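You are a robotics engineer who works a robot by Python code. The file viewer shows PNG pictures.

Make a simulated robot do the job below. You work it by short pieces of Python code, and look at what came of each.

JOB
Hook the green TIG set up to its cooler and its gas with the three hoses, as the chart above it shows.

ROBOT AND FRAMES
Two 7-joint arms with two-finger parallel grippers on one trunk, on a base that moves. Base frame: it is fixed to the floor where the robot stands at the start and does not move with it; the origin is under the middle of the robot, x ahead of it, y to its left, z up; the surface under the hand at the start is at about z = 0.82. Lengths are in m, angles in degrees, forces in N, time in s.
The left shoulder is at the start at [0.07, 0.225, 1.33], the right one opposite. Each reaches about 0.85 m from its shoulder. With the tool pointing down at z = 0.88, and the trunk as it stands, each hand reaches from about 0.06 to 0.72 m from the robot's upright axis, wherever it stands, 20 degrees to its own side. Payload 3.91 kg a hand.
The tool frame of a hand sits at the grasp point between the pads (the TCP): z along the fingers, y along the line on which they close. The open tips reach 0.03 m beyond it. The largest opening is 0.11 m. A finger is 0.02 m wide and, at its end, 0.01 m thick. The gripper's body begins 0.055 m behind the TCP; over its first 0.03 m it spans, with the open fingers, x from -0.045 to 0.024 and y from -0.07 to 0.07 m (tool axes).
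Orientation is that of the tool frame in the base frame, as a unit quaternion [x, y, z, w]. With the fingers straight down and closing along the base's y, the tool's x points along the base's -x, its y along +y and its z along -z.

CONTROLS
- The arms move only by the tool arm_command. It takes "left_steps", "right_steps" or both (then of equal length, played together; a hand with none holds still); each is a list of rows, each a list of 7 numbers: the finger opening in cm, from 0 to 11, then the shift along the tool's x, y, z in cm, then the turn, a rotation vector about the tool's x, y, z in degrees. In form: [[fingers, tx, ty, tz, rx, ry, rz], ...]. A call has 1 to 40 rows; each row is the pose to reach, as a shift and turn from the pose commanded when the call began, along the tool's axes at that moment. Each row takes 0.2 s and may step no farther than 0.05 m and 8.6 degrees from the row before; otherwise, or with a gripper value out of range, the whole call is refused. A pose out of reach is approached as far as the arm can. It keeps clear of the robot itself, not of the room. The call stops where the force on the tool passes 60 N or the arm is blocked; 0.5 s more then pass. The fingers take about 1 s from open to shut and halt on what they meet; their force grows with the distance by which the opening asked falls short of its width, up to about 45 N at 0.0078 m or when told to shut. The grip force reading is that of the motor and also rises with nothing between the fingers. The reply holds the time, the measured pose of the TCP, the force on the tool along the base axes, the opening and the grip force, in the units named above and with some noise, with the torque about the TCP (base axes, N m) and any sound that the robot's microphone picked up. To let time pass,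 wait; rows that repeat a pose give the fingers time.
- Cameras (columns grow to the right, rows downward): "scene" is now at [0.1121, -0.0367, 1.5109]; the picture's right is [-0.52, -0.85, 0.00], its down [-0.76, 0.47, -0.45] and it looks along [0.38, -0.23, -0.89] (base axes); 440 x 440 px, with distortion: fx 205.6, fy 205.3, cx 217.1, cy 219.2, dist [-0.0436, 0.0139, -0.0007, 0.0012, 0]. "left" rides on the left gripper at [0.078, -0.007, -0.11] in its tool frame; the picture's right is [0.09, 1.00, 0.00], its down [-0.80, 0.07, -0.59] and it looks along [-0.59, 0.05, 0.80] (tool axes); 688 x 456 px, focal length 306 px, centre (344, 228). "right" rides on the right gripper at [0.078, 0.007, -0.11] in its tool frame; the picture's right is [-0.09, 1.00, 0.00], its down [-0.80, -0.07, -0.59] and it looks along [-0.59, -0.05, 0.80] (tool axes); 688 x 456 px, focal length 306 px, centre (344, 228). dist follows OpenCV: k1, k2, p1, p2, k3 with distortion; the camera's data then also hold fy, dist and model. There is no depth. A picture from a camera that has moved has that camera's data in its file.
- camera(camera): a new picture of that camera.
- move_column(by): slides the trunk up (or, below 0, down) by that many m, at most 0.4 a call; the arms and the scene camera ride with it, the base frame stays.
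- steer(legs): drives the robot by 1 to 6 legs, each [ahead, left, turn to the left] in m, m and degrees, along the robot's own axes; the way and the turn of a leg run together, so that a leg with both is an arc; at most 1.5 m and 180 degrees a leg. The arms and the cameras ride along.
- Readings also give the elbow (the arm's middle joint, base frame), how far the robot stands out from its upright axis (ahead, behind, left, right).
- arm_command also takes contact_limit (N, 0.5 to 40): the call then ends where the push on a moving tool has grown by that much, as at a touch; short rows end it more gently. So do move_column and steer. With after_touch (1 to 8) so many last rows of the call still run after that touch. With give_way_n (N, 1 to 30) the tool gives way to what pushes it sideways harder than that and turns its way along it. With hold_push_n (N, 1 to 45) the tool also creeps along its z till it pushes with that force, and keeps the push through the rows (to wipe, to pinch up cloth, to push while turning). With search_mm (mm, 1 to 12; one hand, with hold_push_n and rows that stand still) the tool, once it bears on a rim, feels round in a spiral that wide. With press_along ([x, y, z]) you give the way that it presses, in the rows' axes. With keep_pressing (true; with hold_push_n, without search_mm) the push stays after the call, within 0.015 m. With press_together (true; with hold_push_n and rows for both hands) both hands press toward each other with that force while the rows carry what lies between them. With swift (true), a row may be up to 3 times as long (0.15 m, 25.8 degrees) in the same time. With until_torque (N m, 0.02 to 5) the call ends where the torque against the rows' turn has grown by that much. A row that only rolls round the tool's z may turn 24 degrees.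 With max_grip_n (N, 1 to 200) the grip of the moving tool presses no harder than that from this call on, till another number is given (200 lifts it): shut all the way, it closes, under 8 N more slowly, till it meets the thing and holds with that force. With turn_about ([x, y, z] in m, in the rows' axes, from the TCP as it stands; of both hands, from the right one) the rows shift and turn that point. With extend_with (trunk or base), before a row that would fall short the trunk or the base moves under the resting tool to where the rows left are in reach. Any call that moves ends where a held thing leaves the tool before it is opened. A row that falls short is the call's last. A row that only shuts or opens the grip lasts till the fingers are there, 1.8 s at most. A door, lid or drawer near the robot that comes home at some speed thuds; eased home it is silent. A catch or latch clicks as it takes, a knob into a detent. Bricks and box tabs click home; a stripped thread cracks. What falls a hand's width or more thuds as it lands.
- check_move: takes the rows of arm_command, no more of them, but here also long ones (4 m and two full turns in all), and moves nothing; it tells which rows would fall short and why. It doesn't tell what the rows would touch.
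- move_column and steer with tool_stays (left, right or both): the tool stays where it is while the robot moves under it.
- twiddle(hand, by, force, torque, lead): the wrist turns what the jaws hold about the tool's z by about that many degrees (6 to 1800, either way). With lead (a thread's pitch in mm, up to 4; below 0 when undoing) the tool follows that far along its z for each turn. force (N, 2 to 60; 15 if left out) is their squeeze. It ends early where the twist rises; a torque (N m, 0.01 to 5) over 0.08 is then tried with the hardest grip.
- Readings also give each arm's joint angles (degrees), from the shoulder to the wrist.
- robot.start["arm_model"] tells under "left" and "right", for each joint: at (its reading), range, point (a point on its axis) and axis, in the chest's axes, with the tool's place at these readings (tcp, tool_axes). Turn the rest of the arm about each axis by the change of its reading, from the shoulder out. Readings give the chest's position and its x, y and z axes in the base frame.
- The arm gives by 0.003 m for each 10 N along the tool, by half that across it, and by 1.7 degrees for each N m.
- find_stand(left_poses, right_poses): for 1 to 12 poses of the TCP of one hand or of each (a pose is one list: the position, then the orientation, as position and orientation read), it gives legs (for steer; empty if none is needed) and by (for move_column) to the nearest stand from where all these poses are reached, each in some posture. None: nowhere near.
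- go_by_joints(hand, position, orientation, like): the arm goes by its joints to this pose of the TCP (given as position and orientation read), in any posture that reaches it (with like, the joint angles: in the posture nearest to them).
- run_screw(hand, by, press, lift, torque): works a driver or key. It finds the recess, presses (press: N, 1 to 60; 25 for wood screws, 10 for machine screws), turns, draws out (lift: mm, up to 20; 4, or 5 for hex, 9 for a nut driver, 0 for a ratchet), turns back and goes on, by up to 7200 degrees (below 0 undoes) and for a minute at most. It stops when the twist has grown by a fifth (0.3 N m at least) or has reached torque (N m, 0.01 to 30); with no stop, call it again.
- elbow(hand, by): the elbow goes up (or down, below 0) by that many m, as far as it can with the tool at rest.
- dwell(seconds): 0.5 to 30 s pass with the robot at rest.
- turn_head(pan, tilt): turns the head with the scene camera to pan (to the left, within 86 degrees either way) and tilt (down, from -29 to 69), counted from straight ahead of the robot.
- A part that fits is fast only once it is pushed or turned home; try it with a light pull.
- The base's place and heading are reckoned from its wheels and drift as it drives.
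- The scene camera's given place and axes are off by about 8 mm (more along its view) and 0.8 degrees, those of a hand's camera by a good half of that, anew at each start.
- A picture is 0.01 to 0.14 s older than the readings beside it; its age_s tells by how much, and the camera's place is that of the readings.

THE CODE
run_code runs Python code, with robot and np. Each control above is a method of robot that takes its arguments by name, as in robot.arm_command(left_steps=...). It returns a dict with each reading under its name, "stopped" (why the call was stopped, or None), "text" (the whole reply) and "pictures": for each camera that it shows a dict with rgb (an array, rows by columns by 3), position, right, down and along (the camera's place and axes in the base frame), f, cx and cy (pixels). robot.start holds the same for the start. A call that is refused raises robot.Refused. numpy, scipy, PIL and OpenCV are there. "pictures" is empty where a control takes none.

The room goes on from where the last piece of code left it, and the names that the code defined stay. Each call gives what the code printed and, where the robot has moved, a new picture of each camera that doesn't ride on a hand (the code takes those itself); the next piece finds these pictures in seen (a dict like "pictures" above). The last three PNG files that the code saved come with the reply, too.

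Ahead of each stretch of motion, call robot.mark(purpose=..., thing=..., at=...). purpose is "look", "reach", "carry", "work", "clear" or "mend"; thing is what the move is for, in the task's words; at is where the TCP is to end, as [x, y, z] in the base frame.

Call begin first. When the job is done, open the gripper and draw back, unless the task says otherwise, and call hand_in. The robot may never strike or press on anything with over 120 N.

Request:
begin()

```text
The code runs in /workdir/runs/start0.
clock: 0.0
left_position: [0.4347, 0.0852, 1.2791]
left_orientation: [0.0, 1.0, 0.0, -0.001]
left_wrist_force: [-0.4, -0.5, -0.1]
left_wrist_torque: [0.01, 0.01, 0.01]
left_opening: 0.1099
left_grip_force: 0.1
left_joint angles: [138.2, 24.2, -109.8, 102.0, -83.7, 42.6, 162.4]
left_elbow: [0.2632, 0.33, 1.5348]
right_position: [0.3228, -0.3046, 1.2366]
right_orientation: [0.0, 1.0, 0.001, 0.0]
right_wrist_force: [0.2, 0.9, -0.2]
right_wrist_torque: [0.0, -0.03, 0.01]
right_opening: 0.1101
right_grip_force: 0.1
right_joint angles: [9.6, 131.2, 13.7, 135.0, -71.9, 44.2, 144.0]
right_elbow: [0.0568, -0.4507, 1.5299]
trunk travel left (down, up): [-0.825, 0.115]
robot x, y, heading: [-0.0023, -0.0019, -0.1]
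stands out: [0.485, 0.265, 0.399, 0.529]
chest position: [0.004, -0.001, 1.3298]
chest axes: [[1.0, 0.0, -0.003], [0.0, 1.0, 0.001], [0.003, -0.001, 1.0]]
head pan, tilt: [-31.4, 63.3]
at 0 s; pictures: scene
```

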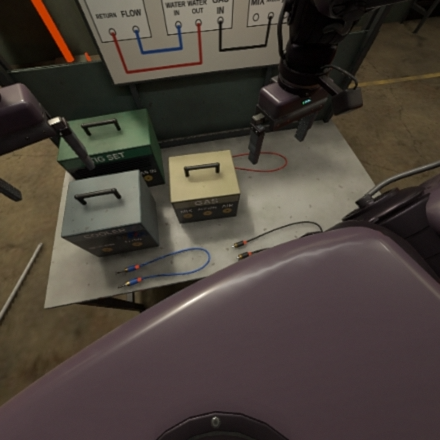

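```python
from PIL import Image
import numpy as np, cv2
def save(p,name,s=1):
    im=Image.fromarray(p['rgb'].astype(np.uint8))
    if s!=1: im=im.resize((int(im.width*s),int(im.height*s)),Image.LANCZOS)
    im.save(name)
print(robot.start.keys())
print(robot.start['arm_model'])
P={}
for c in ['scene','left','right']:
    r=robot.camera(camera=c)
    P[c]=r['pictures'][c]
    print({k:v for k,v in P[c].items() if k!='rgb'})
save(P['scene'],'s.png',2.5); save(P['left'],'l.png',1.5); save(P['right'],'r.png',1.5)
print(r['text'])
```

```text
dict_keys(['stopped', 'text', 'clock', 'left_position', 'left_orientation', 'left_wrist_force', 'left_wrist_torque', 'left_opening', 'left_grip_force', 'left_joint angles', 'left_elbow', 'right_position', 'right_orientation', 'right_wrist_force', 'right_wrist_torque', 'right_opening', 'right_grip_force', 'right_joint angles', 'right_elbow', 'trunk travel left (down, up)', 'robot x, y, heading', 'stands out', 'chest position', 'chest axes', 'head pan, tilt', 'pictures', 'arm_model'])
{'left': {'at': [138.21, 24.24, -109.78, 101.99, -83.7, 42.58, 162.35], 'range': [[-66.0, 170.0], [-23.0, 147.0], [-147.0, 147.0], [2.0, 144.0], [-84.0, 84.0], [-115.0, 115.0], [-172.0, 172.0]], 'point': [[0.066, 0.1563, 0.0002], [0.066, 0.2263, 0.0002], [0.1205, 0.2633, 0.0615], [0.2579, 0.3325, 0.2059], [0.378, 0.0734, 0.1972], [0.4267, 0.0888, 0.1422], [0.4269, 0.0887, 0.0872]], 'axis': [[0.0, -1.0, 0.001], [-0.7476, 0.0006, 0.6641], [-0.6056, -0.4112, -0.6813], [0.6112, 0.3078, -0.7291], [-0.6983, -0.2239, -0.6799], [-0.3033, 0.9529, -0.0024], [-0.005, 0.001, 1.0]], 'slides': [False, False, False, False, False, False, False], 'tcp': [0.4276, 0.0886, -0.0478], 'tool_axes': [[-1.0, -0.0001, -0.005], [-0.0001, 1.0, -0.001], [0.005, -0.001, -1.0]]}, 'right':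 {'at': [9.62, 131.22, 13.69, 134.99, -71.92, 44.22, 144.03], 'range': [[-66.0, 170.0], [-23.0, 147.0], [-147.0, 147.0], [2.0, 144.0], [-84.0, 84.0], [-115.0, 115.0], [-172.0, 172.0]], 'point': [[0.066, -0.1537, 0.0005], [0.066, -0.2237, 0.0006], [0.0559, -0.2914, 0.0591], [0.0509, -0.4461, 0.2024], [0.2719, -0.2715, 0.1541], [0.3145, -0.3023, 0.1006], [0.3148, -0.3023, 0.0456]], 'axis': [[0.0, -1.0, 0.001], [-0.9854, -0.0002, -0.1701], [-0.1121, -0.7516, 0.6501], [-0.3576, 0.6409, 0.6793], [0.5762, -0.421, 0.7005], [0.5877, 0.8091, 0.0029], [0.0052, -0.0002, -1.0]], 'slides': [False, False, False, False, False, False, False], 'tcp': [0.3155, -0.3023, -0.0894], 'tool_axes': [[-1.0, 0.0004, -0.0052], [0.0004, 1.0, -0.0002], [0.0052, -0.0002, -1.0]]}}
{'position': array([ 0.1121, -0.0367,  1.5109]), 'right': array([-5.214e-01, -8.533e-01,  7.000e-04]), 'down': array([-0.7637,  0.4663, -0.4464]), 'along': array([ 0.3806, -0.2333, -0.8948]), 'f': 205.6, 'cx': 217.1, 'cy': 219.2, 'fy': 205.3, 'dist': array([-0.0436,  0.0139, -0.0007,  0.0012,  0.    ]), 'model': 'radial', 'age_s': 0.034}
{'position': array([0.3566, 0.0776, 1.3897]), 'right': array([-0.0878,  0.9961,  0.0012]), 'down': array([0.8016, 0.0698, 0.5937]), 'along': array([ 0.5914,  0.053 , -0.8047]), 'f': 305.7, 'cx': 344.0, 'cy': 228.0, 'age_s': 0.029}
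{'position': array([ 0.2447, -0.2978,  1.3482]), 'right': array([0.0882, 0.9961, 0.0012]), 'down': array([ 0.801 , -0.0717,  0.5942]), 'along': array([ 0.592 , -0.0515, -0.8043]), 'f': 305.7, 'cx': 344.0, 'cy': 228.0, 'age_s': 0.045}
taken
at 0 s; pictures: s.png, l.png, r.png
```

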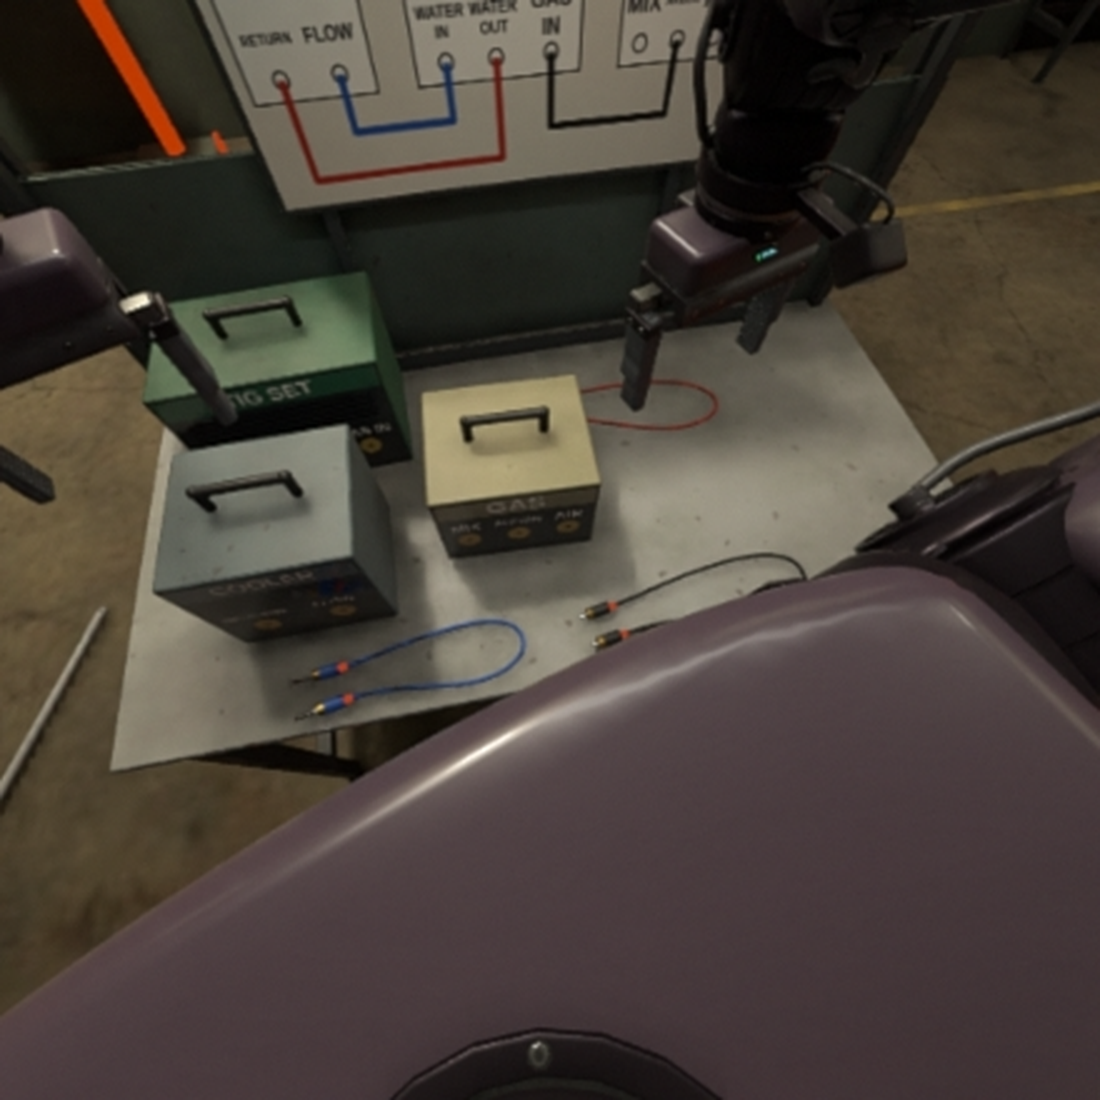

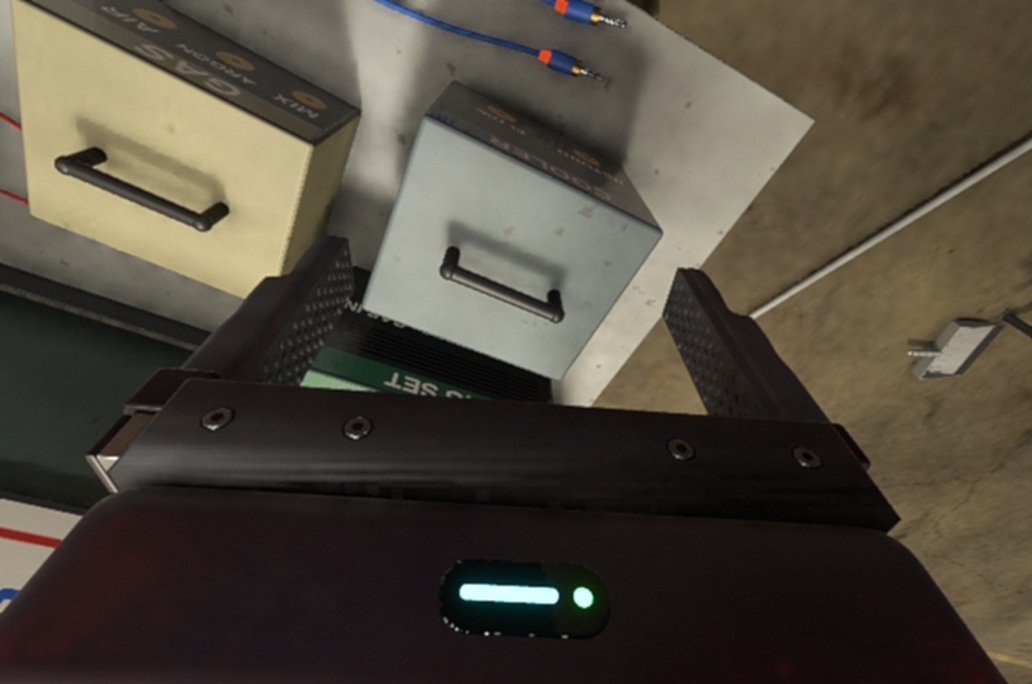

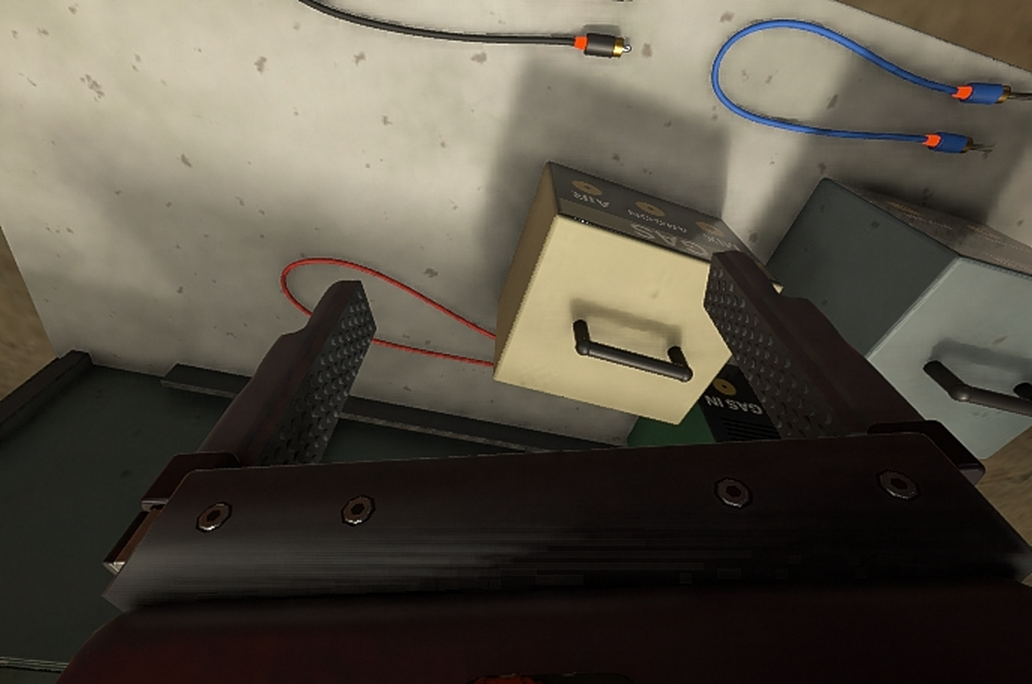

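```python
from scipy.spatial.transform import Rotation as R
def ray(p,u,v):
    if 'dist' in p and p['dist'] is not None:
        K=np.array([[p['f'],0,p['cx']],[0,p.get('fy',p['f']),p['cy']],[0,0,1]])
        x,y=cv2.undistortPoints(np.array([[[u,v]]],float),K,np.array(p['dist'],float))[0,0]
    else:
        x=(u-p['cx'])/p['f']; y=(v-p['cy'])/p['f']
    d=np.array(p['along'])+x*np.array(p['right'])+y*np.array(p['down'])
    return np.array(p['position']),d/np.linalg.norm(d)
def onz(p,u,v,z):
    o,d=ray(p,u,v); return o+d*(z-o[2])/d[2]
def proj(p,X):
    X=np.atleast_2d(X)-np.array(p['position'])
    c=np.stack([X@p['right'],X@p['down'],X@p['along']],1)
    if 'dist' in p and p['dist'] is not None:
        K=np.array([[p['f'],0,p['cx']],[0,p.get('fy',p['f']),p['cy']],[0,0,1]])
        return cv2.projectPoints(c,np.zeros(3),np.zeros(3),K,np.array(p['dist'],float))[0][:,0]
    return np.stack([p['cx']+p['f']*c[:,0]/c[:,2],p['cy']+p['f']*c[:,1]/c[:,2]],1)
def tri(obs):
    A=np.zeros((3,3));b=np.zeros(3);rs=[]
    for p,u,v in obs:
        o,d=ray(p,u,v);M=np.eye(3)-np.outer(d,d);A+=M;b+=M@o;rs.append((o,M))
    X=np.linalg.solve(A,b)
    return X,[round(float(np.linalg.norm(M@(X-o))),4) for o,M in rs]
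def crop(p,name,x0,y0,x1,y1,s=6,grid=10,gain=1.0,gamma=1.0):
    im=p['rgb'].astype(np.float32)[y0:y1,x0:x1]
    im=np.clip(255*((im*gain/255)**gamma),0,255).astype(np.uint8)
    im=cv2.resize(im,None,fx=s,fy=s,interpolation=cv2.INTER_CUBIC)
    if grid:
        for x in range((x0//grid+1)*grid,x1,grid):
            X=int((x-x0+0.5)*s); cv2.line(im,(X,0),(X,8),(0,255,0),1); 
            if (x//grid)%2==0: cv2.putText(im,str(x),(X-12,20),0,0.4,(0,255,0),1)
        for y in range((y0//grid+1)*grid,y1,grid):
            Y=int((y-y0+0.5)*s); cv2.line(im,(0,Y),(8,Y),(0,255,0),1); 
            if (y//grid)%2==0: cv2.putText(im,str(y),(10,Y+4),0,0.4,(0,255,0),1)
    Image.fromarray(im).save(name)
np.set_printoptions(precision=4,suppress=True)
S,L,Rr=P['scene'],P['left'],P['right']
def o(p,u,v,s): return (p,(u+.5)/s-.5,(v+.5)/s-.5)
print('table FL corner',tri([o(S,110,770,2.5),o(L,815,121,1.5)]))
print('blue plug1 orange',tri([o(S,342,667,2.5),o(L,545,57,1.5),o(Rr,932,141,1.5)]))
print('blue plug2 orange',tri([o(S,349,699,2.5),o(L,562,6,1.5),o(Rr,963,94,1.5)]))
print('black plug1 orange',tri([o(S,613,605,2.5),o(Rr,581,43,1.5)]))
print('gas top FR',tri([o(S,599,483,2.5),o(Rr,556,213,1.5)]))
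print('gas top FL',tri([o(S,427,505,2.5),o(L,313,146,1.5),o(Rr,783,289,1.5)]))
print('gas top BR',tri([o(S,575,376,2.5),o(L,30,215,1.5),o(Rr,494,379,1.5)]))
print('gas top BL',tri([o(S,422,392,2.5),o(Rr,680,424,1.5)]))
print('gas bot FR',tri([o(S,591,540,2.5),o(Rr,548,161,1.5)]))
print('gas bot FL',tri([o(S,451,557,2.5),o(L,361,112,1.5)]))
print('cool top FR',tri([o(S,352,556,2.5),o(L,426,115,1.5),o(Rr,958,256,1.5)]))
print('cool top FL',tri([o(S,153,593,2.5),o(L,662,233,1.5)]))
print('cool top BL',tri([o(S,175,451,2.5),o(L,561,380,1.5)]))
print('cool top BR',tri([o(S,347,425,2.5),o(L,363,309,1.5)]))
print('cool bot FR',tri([o(S,398,614,2.5),o(L,453,81,1.5),o(Rr,826,178,1.5)]))
print('GAS IN',tri([o(S,371,445,2.5),o(Rr,724,386,1.5)]))
print('MIX',tri([o(S,469,540,2.5),o(L,310,102,1.5)]))
print('ARGON',tri([o(S,519,533,2.5),o(L,236,62,1.5),o(Rr,650,209,1.5)]))
print('AIR',tri([o(S,568,526,2.5),o(L,152,18,1.5),o(Rr,587,188,1.5)]))
print('FLOW',tri([o(S,343,610,2.5),o(L,500,116,1.5)]))
print('RETURN',tri([o(S,267,624,2.5),o(L,588,160,1.5)]))
for n,u,v in [('tig bot FR',411,460),('table BR',830,305),('red loop',718,405),('black2',627,634),('blue loop',525,645),('black loop',805,570)]:
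    print(n,onz(*o(S,u,v,2.5),0.82))
crop(S,'a.png',40,90,260,300,5,gamma=0.7)
```

```text
table FL corner (array([0.4376, 0.4399, 0.7918]), [0.0036, 0.0036])
blue plug1 orange (array([0.3917, 0.1097, 0.8498]), [0.0092, 0.0051, 0.0052])
blue plug2 orange (array([0.3493, 0.1194, 0.8497]), [0.0108, 0.0056, 0.0062])
black plug1 orange (array([ 0.2744, -0.243 ,  0.852 ]), [0.0046, 0.0046])
gas top FR (array([ 0.3805, -0.2781,  0.9859]), [0.0034, 0.0034])
gas top FL (array([ 0.4635, -0.0819,  0.9902]), [0.0077, 0.0022, 0.0062])
gas top BR (array([ 0.548 , -0.3489,  0.9866]), [0.0069, 0.0015, 0.0063])
gas top BL (array([ 0.6155, -0.1546,  1.003 ]), [0.0056, 0.0056])
gas bot FR (array([ 0.3769, -0.2768,  0.8431]), [0.0046, 0.0046])
gas bot FL (array([ 0.4728, -0.0922,  0.8058]), [0.0009, 0.0009])
cool top FR (array([0.423 , 0.0176, 1.0291]), [0.0083, 0.0034, 0.0054])
cool top FL (array([0.5154, 0.2283, 0.9864]), [0.0002, 0.0002])
cool top BL (array([0.7054, 0.1607, 0.9841]), [0.0008, 0.0008])
cool top BR (array([ 0.6091, -0.0495,  1.005 ]), [0.0028, 0.0028])
cool bot FR (array([0.4219, 0.017 , 0.8453]), [0.0091, 0.0048, 0.0051])
GAS IN (array([ 0.6552, -0.0671,  0.9067]), [0.006, 0.006])
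MIX (array([ 0.4545, -0.1234,  0.866 ]), [0.0017, 0.0017])
ARGON (array([ 0.4208, -0.1792,  0.8904]), [0.007, 0.0024, 0.0049])
AIR (array([ 0.3934, -0.2429,  0.8918]), [0.0059, 0.0016, 0.0045])
FLOW (array([0.452 , 0.0709, 0.8593]), [0.0016, 0.0016])
RETURN (array([0.4912, 0.1713, 0.8497]), [0.0003, 0.0003])
tig bot FR [ 0.66   -0.1155  0.82  ]
table BR [ 0.5743 -0.9959  0.82  ]
red loop [ 0.4876 -0.6265  0.82  ]
black2 [ 0.2323 -0.2467  0.82  ]
blue loop [ 0.2928 -0.1178  0.82  ]
black loop [ 0.1733 -0.5298  0.82  ]
at 0 s; pictures: a.png
```

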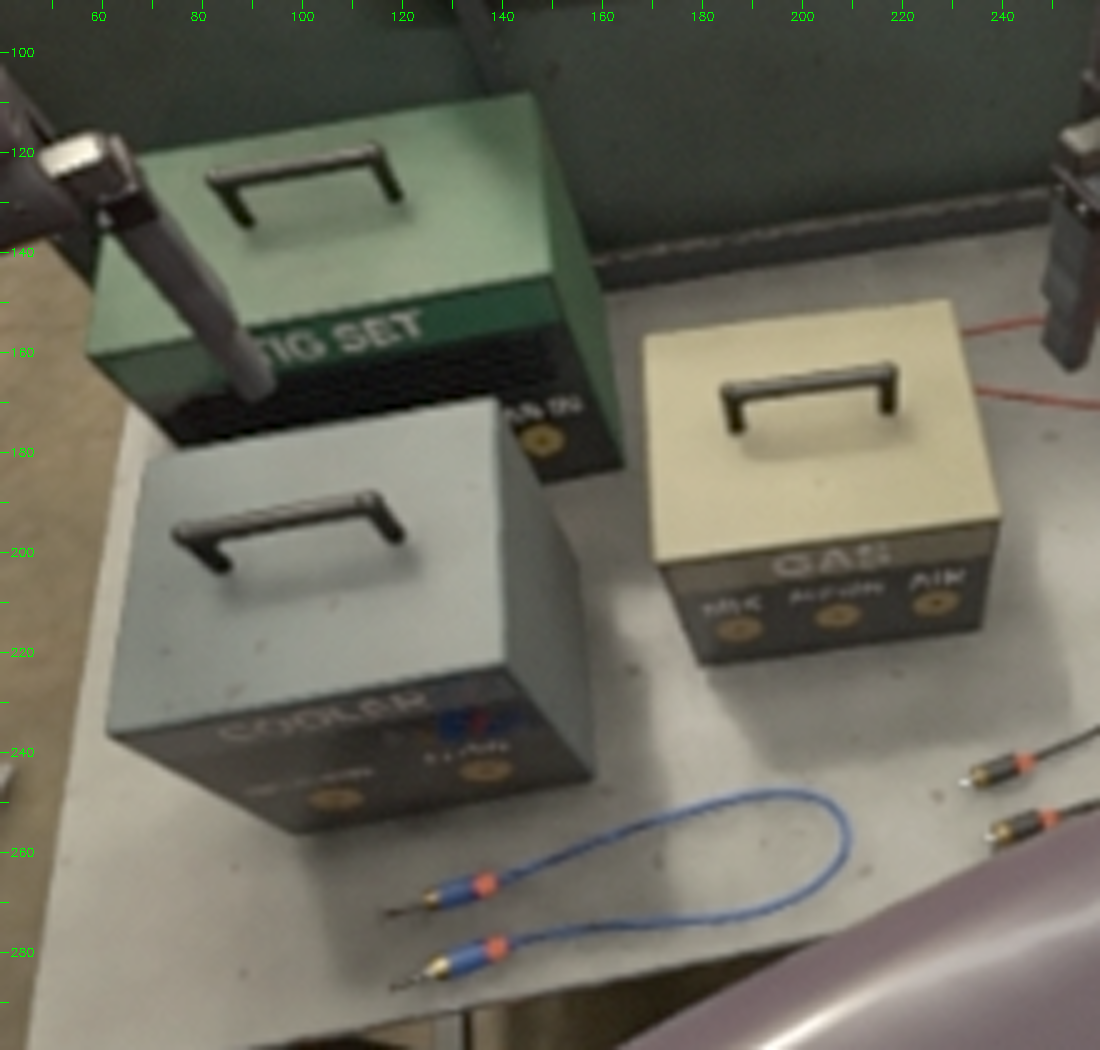

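```python
robot.mark(purpose="look",thing="chart above the TIG set",at=[0.4347,0.0852,1.2791])
r=robot.turn_head(pan=-20,tilt=28)
print(r['text'])
S2=robot.camera(camera='scene')['pictures']['scene']
print({k:v for k,v in S2.items() if k!='rgb'})
save(S2,'s.png',2.5)
```

```text
clock: 1.4
left_position: [0.4344, 0.085, 1.2786]
left_orientation: [0.0, 1.0, 0.0, -0.001]
left_wrist_force: [0.1, 0.3, 1.3]
left_wrist_torque: [0.01, -0.01, -0.02]
left_opening: 0.1099
left_grip_force: 0.0
left_joint angles: [138.2, 24.2, -109.8, 102.0, -83.7, 42.6, 162.4]
left_elbow: [0.2623, 0.3317, 1.5319]
right_position: [0.3226, -0.3047, 1.2368]
right_orientation: [0.0, 1.0, 0.002, -0.001]
right_wrist_force: [-0.5, 0.3, -0.4]
right_wrist_torque: [0.0, 0.0, 0.01]
right_opening: 0.1101
right_grip_force: 0.1
right_joint angles: [9.7, 131.2, 13.6, 135.0, -72.0, 44.3, 144.0]
right_elbow: [0.0582, -0.4486, 1.5294]
trunk travel left (down, up): [-0.825, 0.115]
robot x, y, heading: [-0.0023, -0.0019, -0.1]
stands out: [0.485, 0.265, 0.398, 0.529]
chest position: [0.004, -0.001, 1.3298]
chest axes: [[1.0, 0.0, -0.003], [0.0, 1.0, 0.001], [0.003, -0.001, 1.0]]
head pan, tilt: [-20.1, 28.0]
{'position': array([ 0.149 , -0.0361,  1.5643]), 'right': array([-0.3435, -0.9392,  0.0001]), 'down': array([-0.4436,  0.1621, -0.8815]), 'along': array([ 0.8278, -0.3028, -0.4723]), 'f': 205.6, 'cx': 217.1, 'cy': 219.2, 'fy': 205.3, 'dist': array([-0.0436,  0.0139, -0.0007,  0.0012,  0.    ]), 'model': 'radial', 'age_s': 0.05}
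at 1 s; pictures: scene, s.png
```

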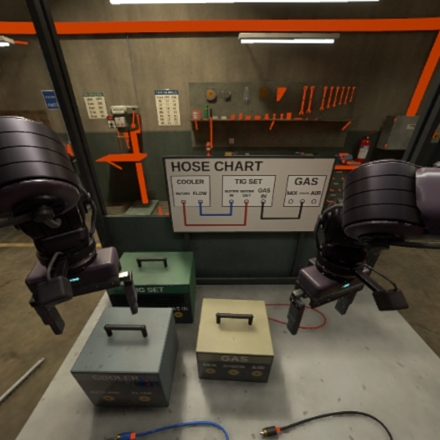

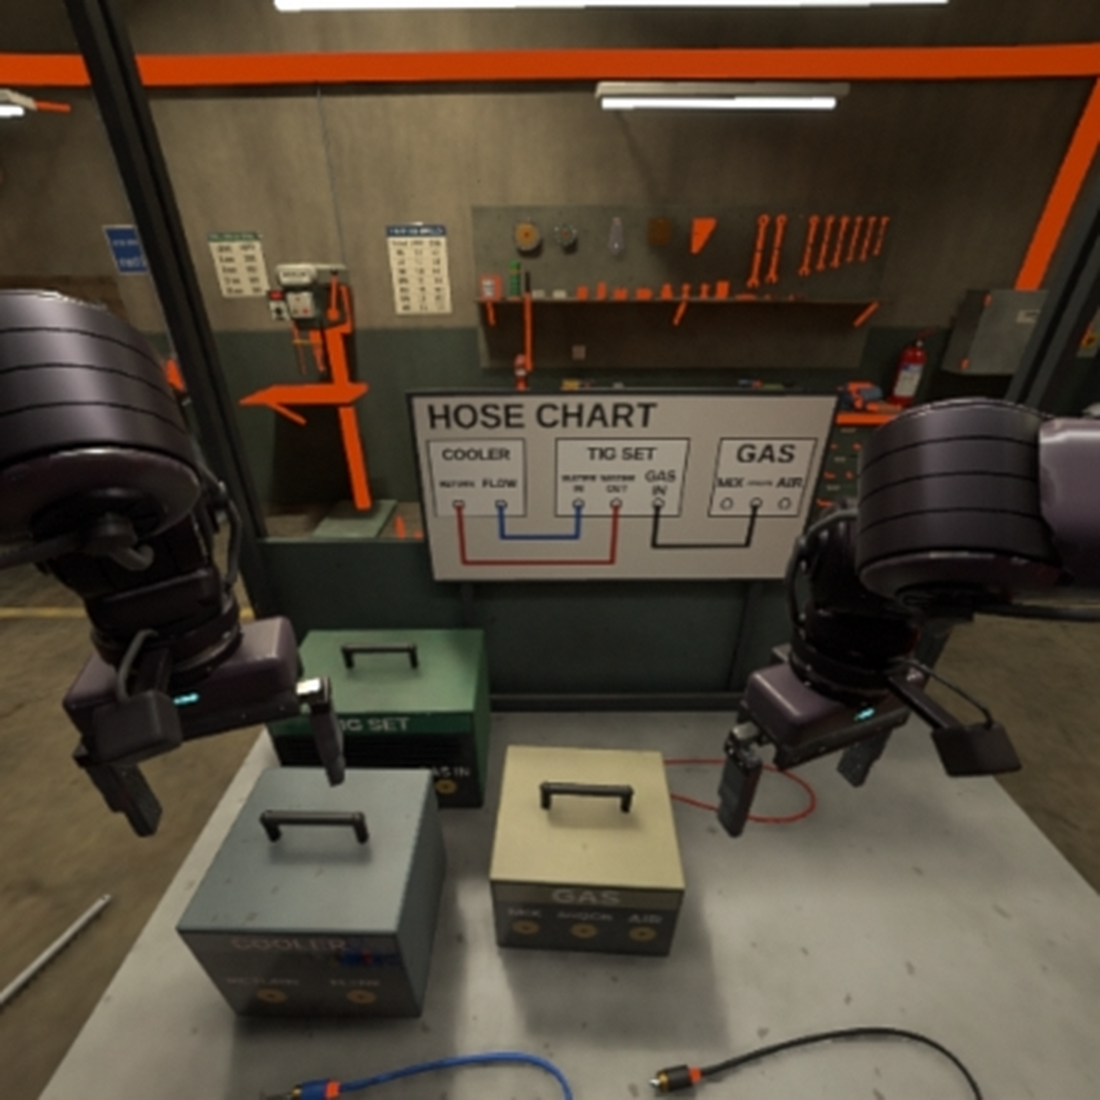

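```python
def avg(cam,n=8):
    ps=[robot.camera(camera=cam)['pictures'][cam] for i in range(n)]
    p=dict(ps[-1]); p['rgb']=np.mean([q['rgb'].astype(np.float32) for q in ps],0)
    return p
S2=avg('scene',10); L=avg('left',6); Rr=avg('right',6)
crop(S2,'a.png',155,150,345,240,6)
crop(S2,'b.png',60,240,340,440,4,gamma=0.7)
crop(L,'c.png',180,40,460,290,4,gamma=0.6)
```

```text
at 1 s; pictures: a.png, b.png, c.png
```

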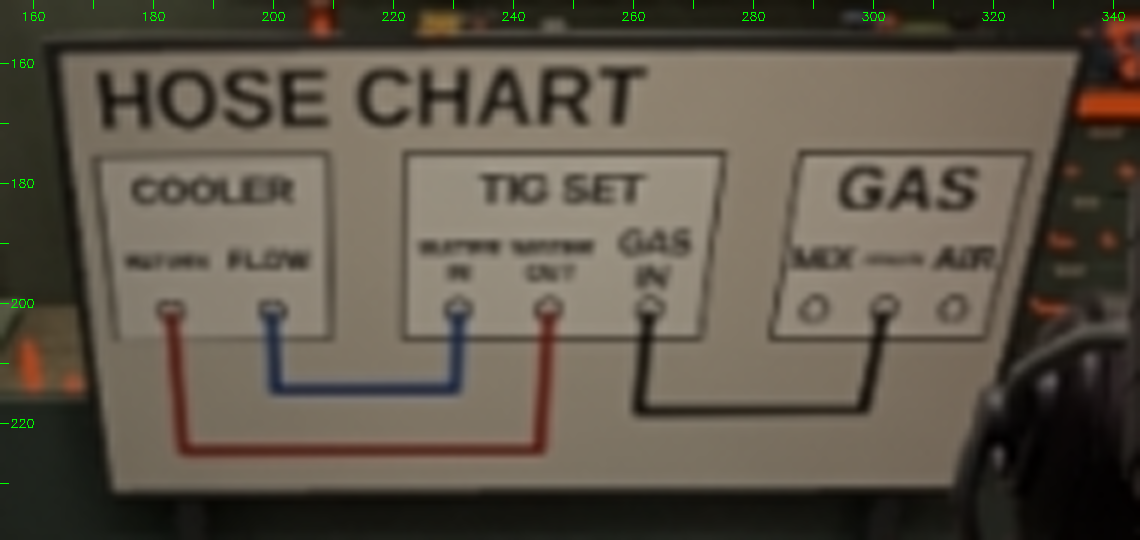

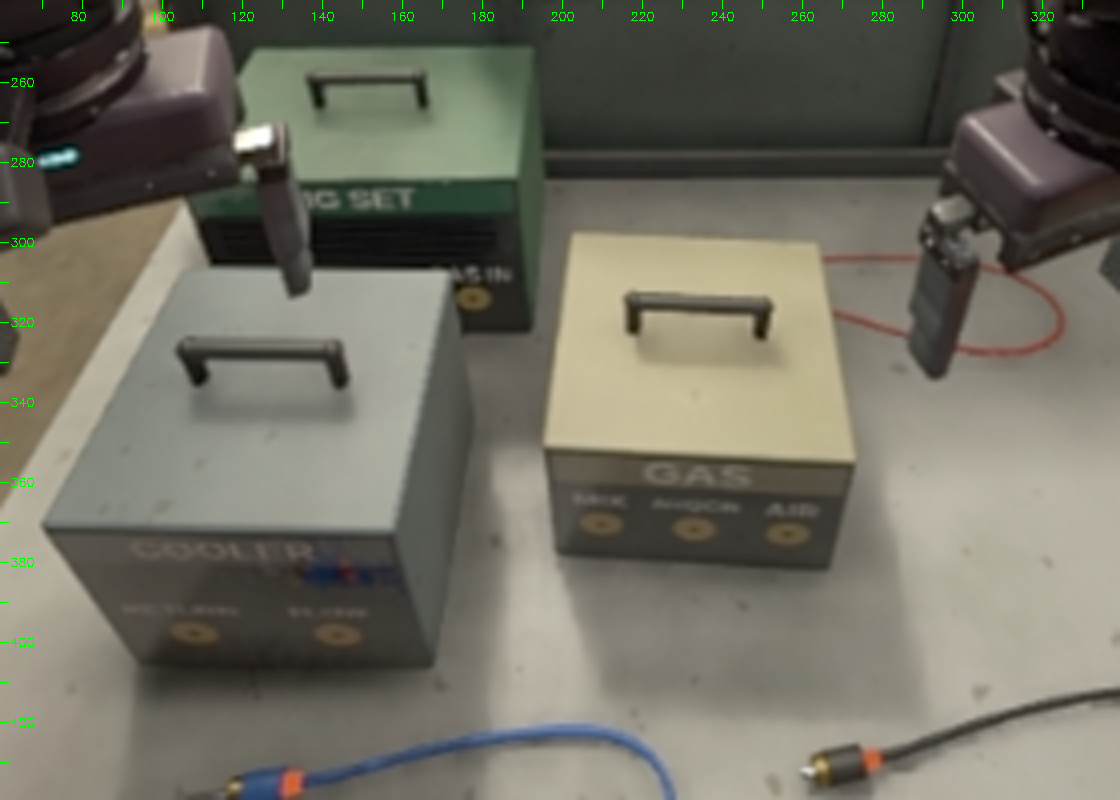

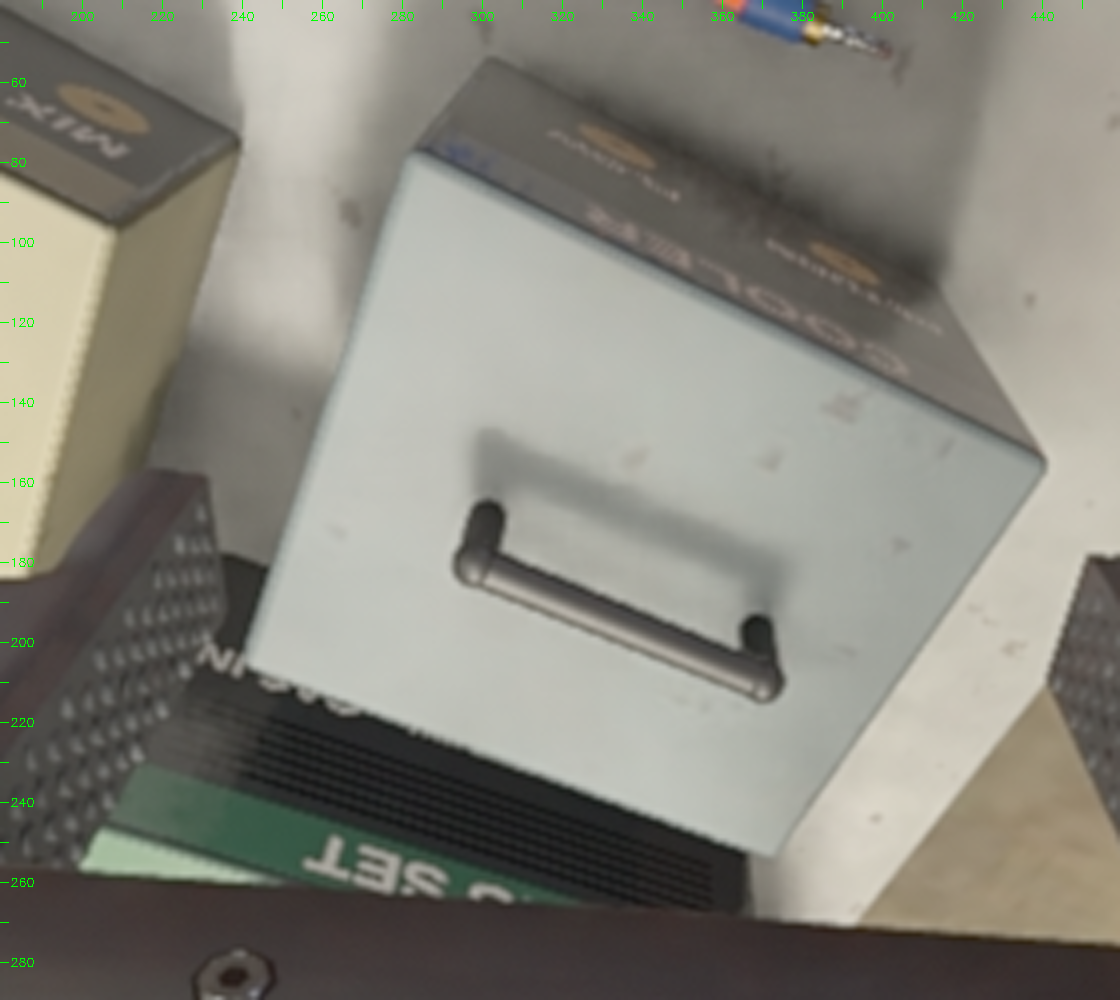

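```python
from scipy.optimize import least_squares
def cp(X,Y,x0,y0,s): return (x0+(X+.5)/s-.5, y0+(Y+.5)/s-.5)
obs=[]
def add(cam,box,name,uv): obs.append((cam,box,name,uv))
for b,n,X,Y in [('c','tFL',44,528),('c','tFR',394,533),('c','tBR',452,273),('c','tBL',190,268),('c','bFL',140,662),('c','bFR',433,666),('c','s0',194,633),('c','s1',338,634),
 ('g','tFL',545,447),('g','tFR',853,463),('g','tBR',818,243),('g','tBL',572,233),('g','bFL',557,551),('g','bFR',830,568),('g','s0',601,523),('g','s1',694,528),('g','s2',787,533),
 ('t','tFR',517,178),('t','tBR',533,47),('t','tBL',255,47),('t','bFR',531,331),('t','s2',473,298)]:
    add('S2',b,n,cp(X,Y,60,240,4))
for b,n,X,Y in [('c','tFL',106,733),('c','tFR',504,664),('c','tBR',497,398),('c','tBL',148,459),('c','bFL',295,833),('c','bFR',594,777),('c','s0',335,799),('c','s1',486,770),
 ('g','tFL',657,561),('g','tFR',999,518),('g','tBR',948,300),('g','tBL',644,336),('g','bFL',702,665),('g','bFR',982,629),('g','s0',737,629),('g','s1',837,616),('g','s2',935,602),
 ('t','tFR',552,274),('t','tBR',531,94),('t','tFL',88,356),('t','bFR',623,467),('t','s2',542,440)]:
    add('S',b,n,cp(X,Y,40,90,5))
for b,n,X,Y in [('c','tFL',1047,463),('c','tFR',413,152),('c','tBR',247,663),('c','tBL',775,857),('c','bFR',489,57),('c','s0',843,263),('c','s1',616,146),('g','tFL',116,228),('g','bFL',241,141),('g','s0',102,109),('t','tFR',100,828)]:
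    add('L',b,n,cp(X,Y,180,40,4))
for b,n,X,Y in [('g','tBR',30,215),('g','s1',236,62),('g','s2',152,18)]:
    add('L',b,n,cp(X,Y,0,0,1.5))
for b,n,X,Y in [('g','tFR',556,213),('g','tBR',494,379),('g','tBL',680,424),('g','bFR',548,161),('g','s1',650,209),('g','s2',587,188),('c','tFR',958,256),('c','bFR',826,178),('t','s2',724,386)]:
    add('R',b,n,cp(X,Y,0,0,1.5))
cams={'S':S,'S2':S2,'L':L,'R':Rr}
def adj(p,d):
    M=np.stack([p['right'],p['down'],p['along']],1)
    q=dict(p); M2=M@R.from_rotvec(d[3:]).as_matrix()
    q['position']=np.array(p['position'])+M@d[:3]; q['right'],q['down'],q['along']=M2.T
    return q
def boxpt(b,n,zt):
    x,y,yaw,w,dp,h,sp,sz=b
    a=np.array([np.cos(yaw),np.sin(yaw),0]); l=np.array([-np.sin(yaw),np.cos(yaw),0]); O=np.array([x,y,zt])
    if n[0]=='s': return O+l*sp*n_off[n]+[0,0,sz]
    return O+(a*dp if n[1]=='B' else 0)+l*w/2*(1 if n[2]=='L' else -1)+[0,0,h if n[0]=='t' else 0]
def res(x):
    global n_off
    zt=x[0]; B={'c':x[1:9],'g':x[9:17],'t':x[17:25]}
    D={'S':x[25:31],'S2':x[25:31],'L':x[31:37],'R':x[37:43]}
    C={k:adj(cams[k],D[k]) for k in cams}
    out=[]
    for c,b,n,uv in obs:
        n_off={'s0':.5,'s1':-.5} if b=='c' else {'s0':1,'s1':0,'s2':-1}
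        out+=list((proj(C[c],boxpt(B[b],n,zt))[0]-uv)/0.6)
    out+=list(x[25:28]/0.008)+list(x[28:31]/0.01)+list(x[31:34]/0.003)+list(x[34:37]/0.006)+list(x[37:40]/0.003)+list(x[40:43]/0.006)
    return np.array(out)
x0=np.r_[0.82, .47,.12,-.4,.22,.2,.18,.1,.05, .42,-.18,-.4,.2,.18,.15,.07,.05, .72,.03,-.4,.3,.18,.22,.1,.05, np.zeros(18)]
f=least_squares(res,x0); x=f.x
print(f.cost,len(f.fun)); print(x[0]); 
for k,i in [('c',1),('g',9),('t',17)]: print(k,x[i:i+8],np.degrees(x[i+2]))
print(x[25:].reshape(3,6))
for ob,rr in zip(obs,f.fun.reshape(-1,2)):
    if np.abs(rr).max()>2: print(ob,rr)
fit0=x.copy()
```

```text
73.2280593789944 152
0.8348793991062595
c [ 0.4662  0.1175 -0.3489  0.2134  0.1855  0.1884  0.0994  0.0504] -19.99184402204486
g [ 0.4266 -0.1824 -0.4011  0.2146  0.1847  0.1504  0.0697  0.053 ] -22.97936881254403
t [ 0.721   0.0292 -0.3325  0.2943  0.1917  0.2009  0.0967  0.0422] -19.049455096803506
[[-0.0013 -0.0055 -0.0079  0.0021 -0.0061  0.0018]
 [-0.0002  0.0009 -0.004  -0.0076  0.002  -0.0037]
 [ 0.0005 -0.0019  0.0046 -0.0032 -0.0129 -0.002 ]]
('S2', 't', 'tFR', (188.875, 284.125)) [-2.8314  0.7144]
('S2', 't', 'bFR', (192.375, 322.375)) [-2.1439 -2.208 ]
('S', 't', 'tFR', (150.0, 144.4)) [-2.9193  0.8901]
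('S', 't', 'bFR', (164.2, 183.0)) [-2.293  -1.3846]
('L', 'g', 'bFL', (239.875, 74.875)) [ 0.9646 -2.0516]
('L', 't', 'tFR', (204.625, 246.625)) [-4.0605 -2.4549]
at 1 s; pictures: none, as the robot has not moved
```

```python
C0={'S':adj(S,fit0[25:31]),'S2':adj(S2,fit0[25:31]),'L':adj(L,fit0[31:37]),'R':adj(Rr,fit0[37:43])}
YAW=np.radians(-20); A=np.array([np.cos(YAW),np.sin(YAW),0]); Lv=np.array([-np.sin(YAW),np.cos(YAW),0]); UP=np.array([0,0,1.])
def W(a,l,z): return a*A+l*Lv+z*UP
def al(X): X=np.asarray(X); return np.stack([X@A,X@Lv,X[...,2]],-1)
h1=tri([(C0['L'],*cp(472,563,180,40,4)),(C0['S2'],*cp(336,348,60,240,4)),(C0['S'],*cp(374,500,40,90,5)),o(C0['R'],961,392,1.5)])
h2=tri([(C0['L'],*cp(765,683,180,40,4)),(C0['S2'],*cp(188,347,60,240,4)),(C0['S'],*cp(184,537,40,90,5))])
print(al(h1[0]),h1[1],al(h2[0]),h2[1])
zt=0.833
print('table FL',al(onz(*o(C0['S'],110,770,2.5),zt)),al(onz(*o(C0['L'],815,121,1.5),zt)))
print('front edge',al(onz(*o(C0['S'],500,697,2.5),zt)),al(onz(*o(C0['R'],1030,72,1.5),zt)),al(onz(*o(C0['R'],835,0,1.5),zt)))
print('left edge',al(onz(*o(C0['L'],592,404,1.5),zt)),al(onz(*o(C0['S'],165,435,2.5),zt)))
print('right edge',al(onz(*o(C0['S'],830,305,2.5),zt)),al(onz(*o(C0['S'],938,458,2.5),zt)),al(onz(*o(C0['R'],2,230,1.5),zt)),al(onz(*o(C0['S2'],1098,915,2.5),zt)))
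print('back',al(onz(*o(C0['S'],500,362,2.5),zt)))
blue=[(963,94),(930,85),(890,66),(850,42),(810,25),(780,21),(745,30),(722,52),(714,78),(725,104),(760,120),(810,131),(870,137),(932,141)]
pts=np.array([al(onz(*o(C0['R'],u,v,1.5),zt+.004)) for u,v in blue]);print(pts, np.linalg.norm(np.diff(pts,axis=0),axis=1).sum())
red=[(494,334),(440,305),(390,277),(350,263),(315,260),(290,268),(283,285),(305,313),(378,342),(440,355),(492,364)]
pts=np.array([al(onz(*o(C0['R'],u,v,1.5),zt+.004)) for u,v in red]);print(pts)
print('black',[al(onz(*o(C0['S'],u,v,2.5),zt+.006)) for u,v in [(582,616),(613,605),(700,570),(770,555),(805,572),(595,645),(627,634)]])
crop(Rr,'a.png',560,30,688,130,9,gamma=0.7)
crop(Rr,'b.png',350,0,450,60,10,gamma=0.7)
crop(L,'c.png',340,0,440,70,10,gamma=0.7)
```

```text
[0.4895 0.2188 1.0632] [0.0007, 0.0007, 0.0003, 0.0003] [0.4874 0.3194 1.0647] [0.0017, 0.0007, 0.0024]
table FL [0.2595 0.5423 0.833 ] [0.2627 0.5444 0.833 ]
front edge [0.2559 0.0397 0.833 ] [0.2623 0.2887 0.833 ] [0.2614 0.0733 0.833 ]
left edge [0.7494 0.5456 0.833 ] [0.8063 0.5421 0.833 ]
right edge [ 0.8791 -0.7279  0.833 ] [ 0.4927 -0.7373  0.833 ] [ 0.6981 -0.7361  0.833 ] [ 0.5014 -0.7074  0.833 ]
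back [ 0.8523 -0.0565  0.833 ]
[[ 0.2941  0.2389  0.837 ]
 [ 0.2957  0.2021  0.837 ]
 [ 0.2921  0.1537  0.837 ]
 [ 0.2852  0.1046  0.837 ]
 [ 0.2833  0.0612  0.837 ]
 [ 0.2875  0.0333  0.837 ]
 [ 0.3014  0.0065  0.837 ]
 [ 0.3219 -0.005   0.837 ]
 [ 0.3429 -0.0016  0.837 ]
 [ 0.3604  0.0201  0.837 ]
 [ 0.3645  0.0615  0.837 ]
 [ 0.3608  0.1163  0.837 ]
 [ 0.3502  0.179   0.837 ]
 [ 0.3374  0.2431  0.837 ]] 0.5349643486082051
[[ 0.6922 -0.1382  0.837 ]
 [ 0.6652 -0.2164  0.837 ]
 [ 0.6405 -0.2833  0.837 ]
 [ 0.6336 -0.3325  0.837 ]
 [ 0.6405 -0.3741  0.837 ]
 [ 0.6597 -0.4041  0.837 ]
 [ 0.6869 -0.4135  0.837 ]
 [ 0.7235 -0.3871  0.837 ]
 [ 0.7468 -0.2899  0.837 ]
 [ 0.7473 -0.2035  0.837 ]
 [ 0.7442 -0.1292  0.837 ]]
black [array([ 0.3417, -0.0905,  0.839 ]), array([ 0.3488, -0.1369,  0.839 ]), array([ 0.3758, -0.2749,  0.839 ]), array([ 0.378 , -0.3849,  0.839 ]), array([ 0.3417, -0.4247,  0.839 ]), array([ 0.2978, -0.0983,  0.839 ]), array([ 0.3041, -0.145 ,  0.839 ])]
at 1 s; pictures: a.png, b.png, c.png
```

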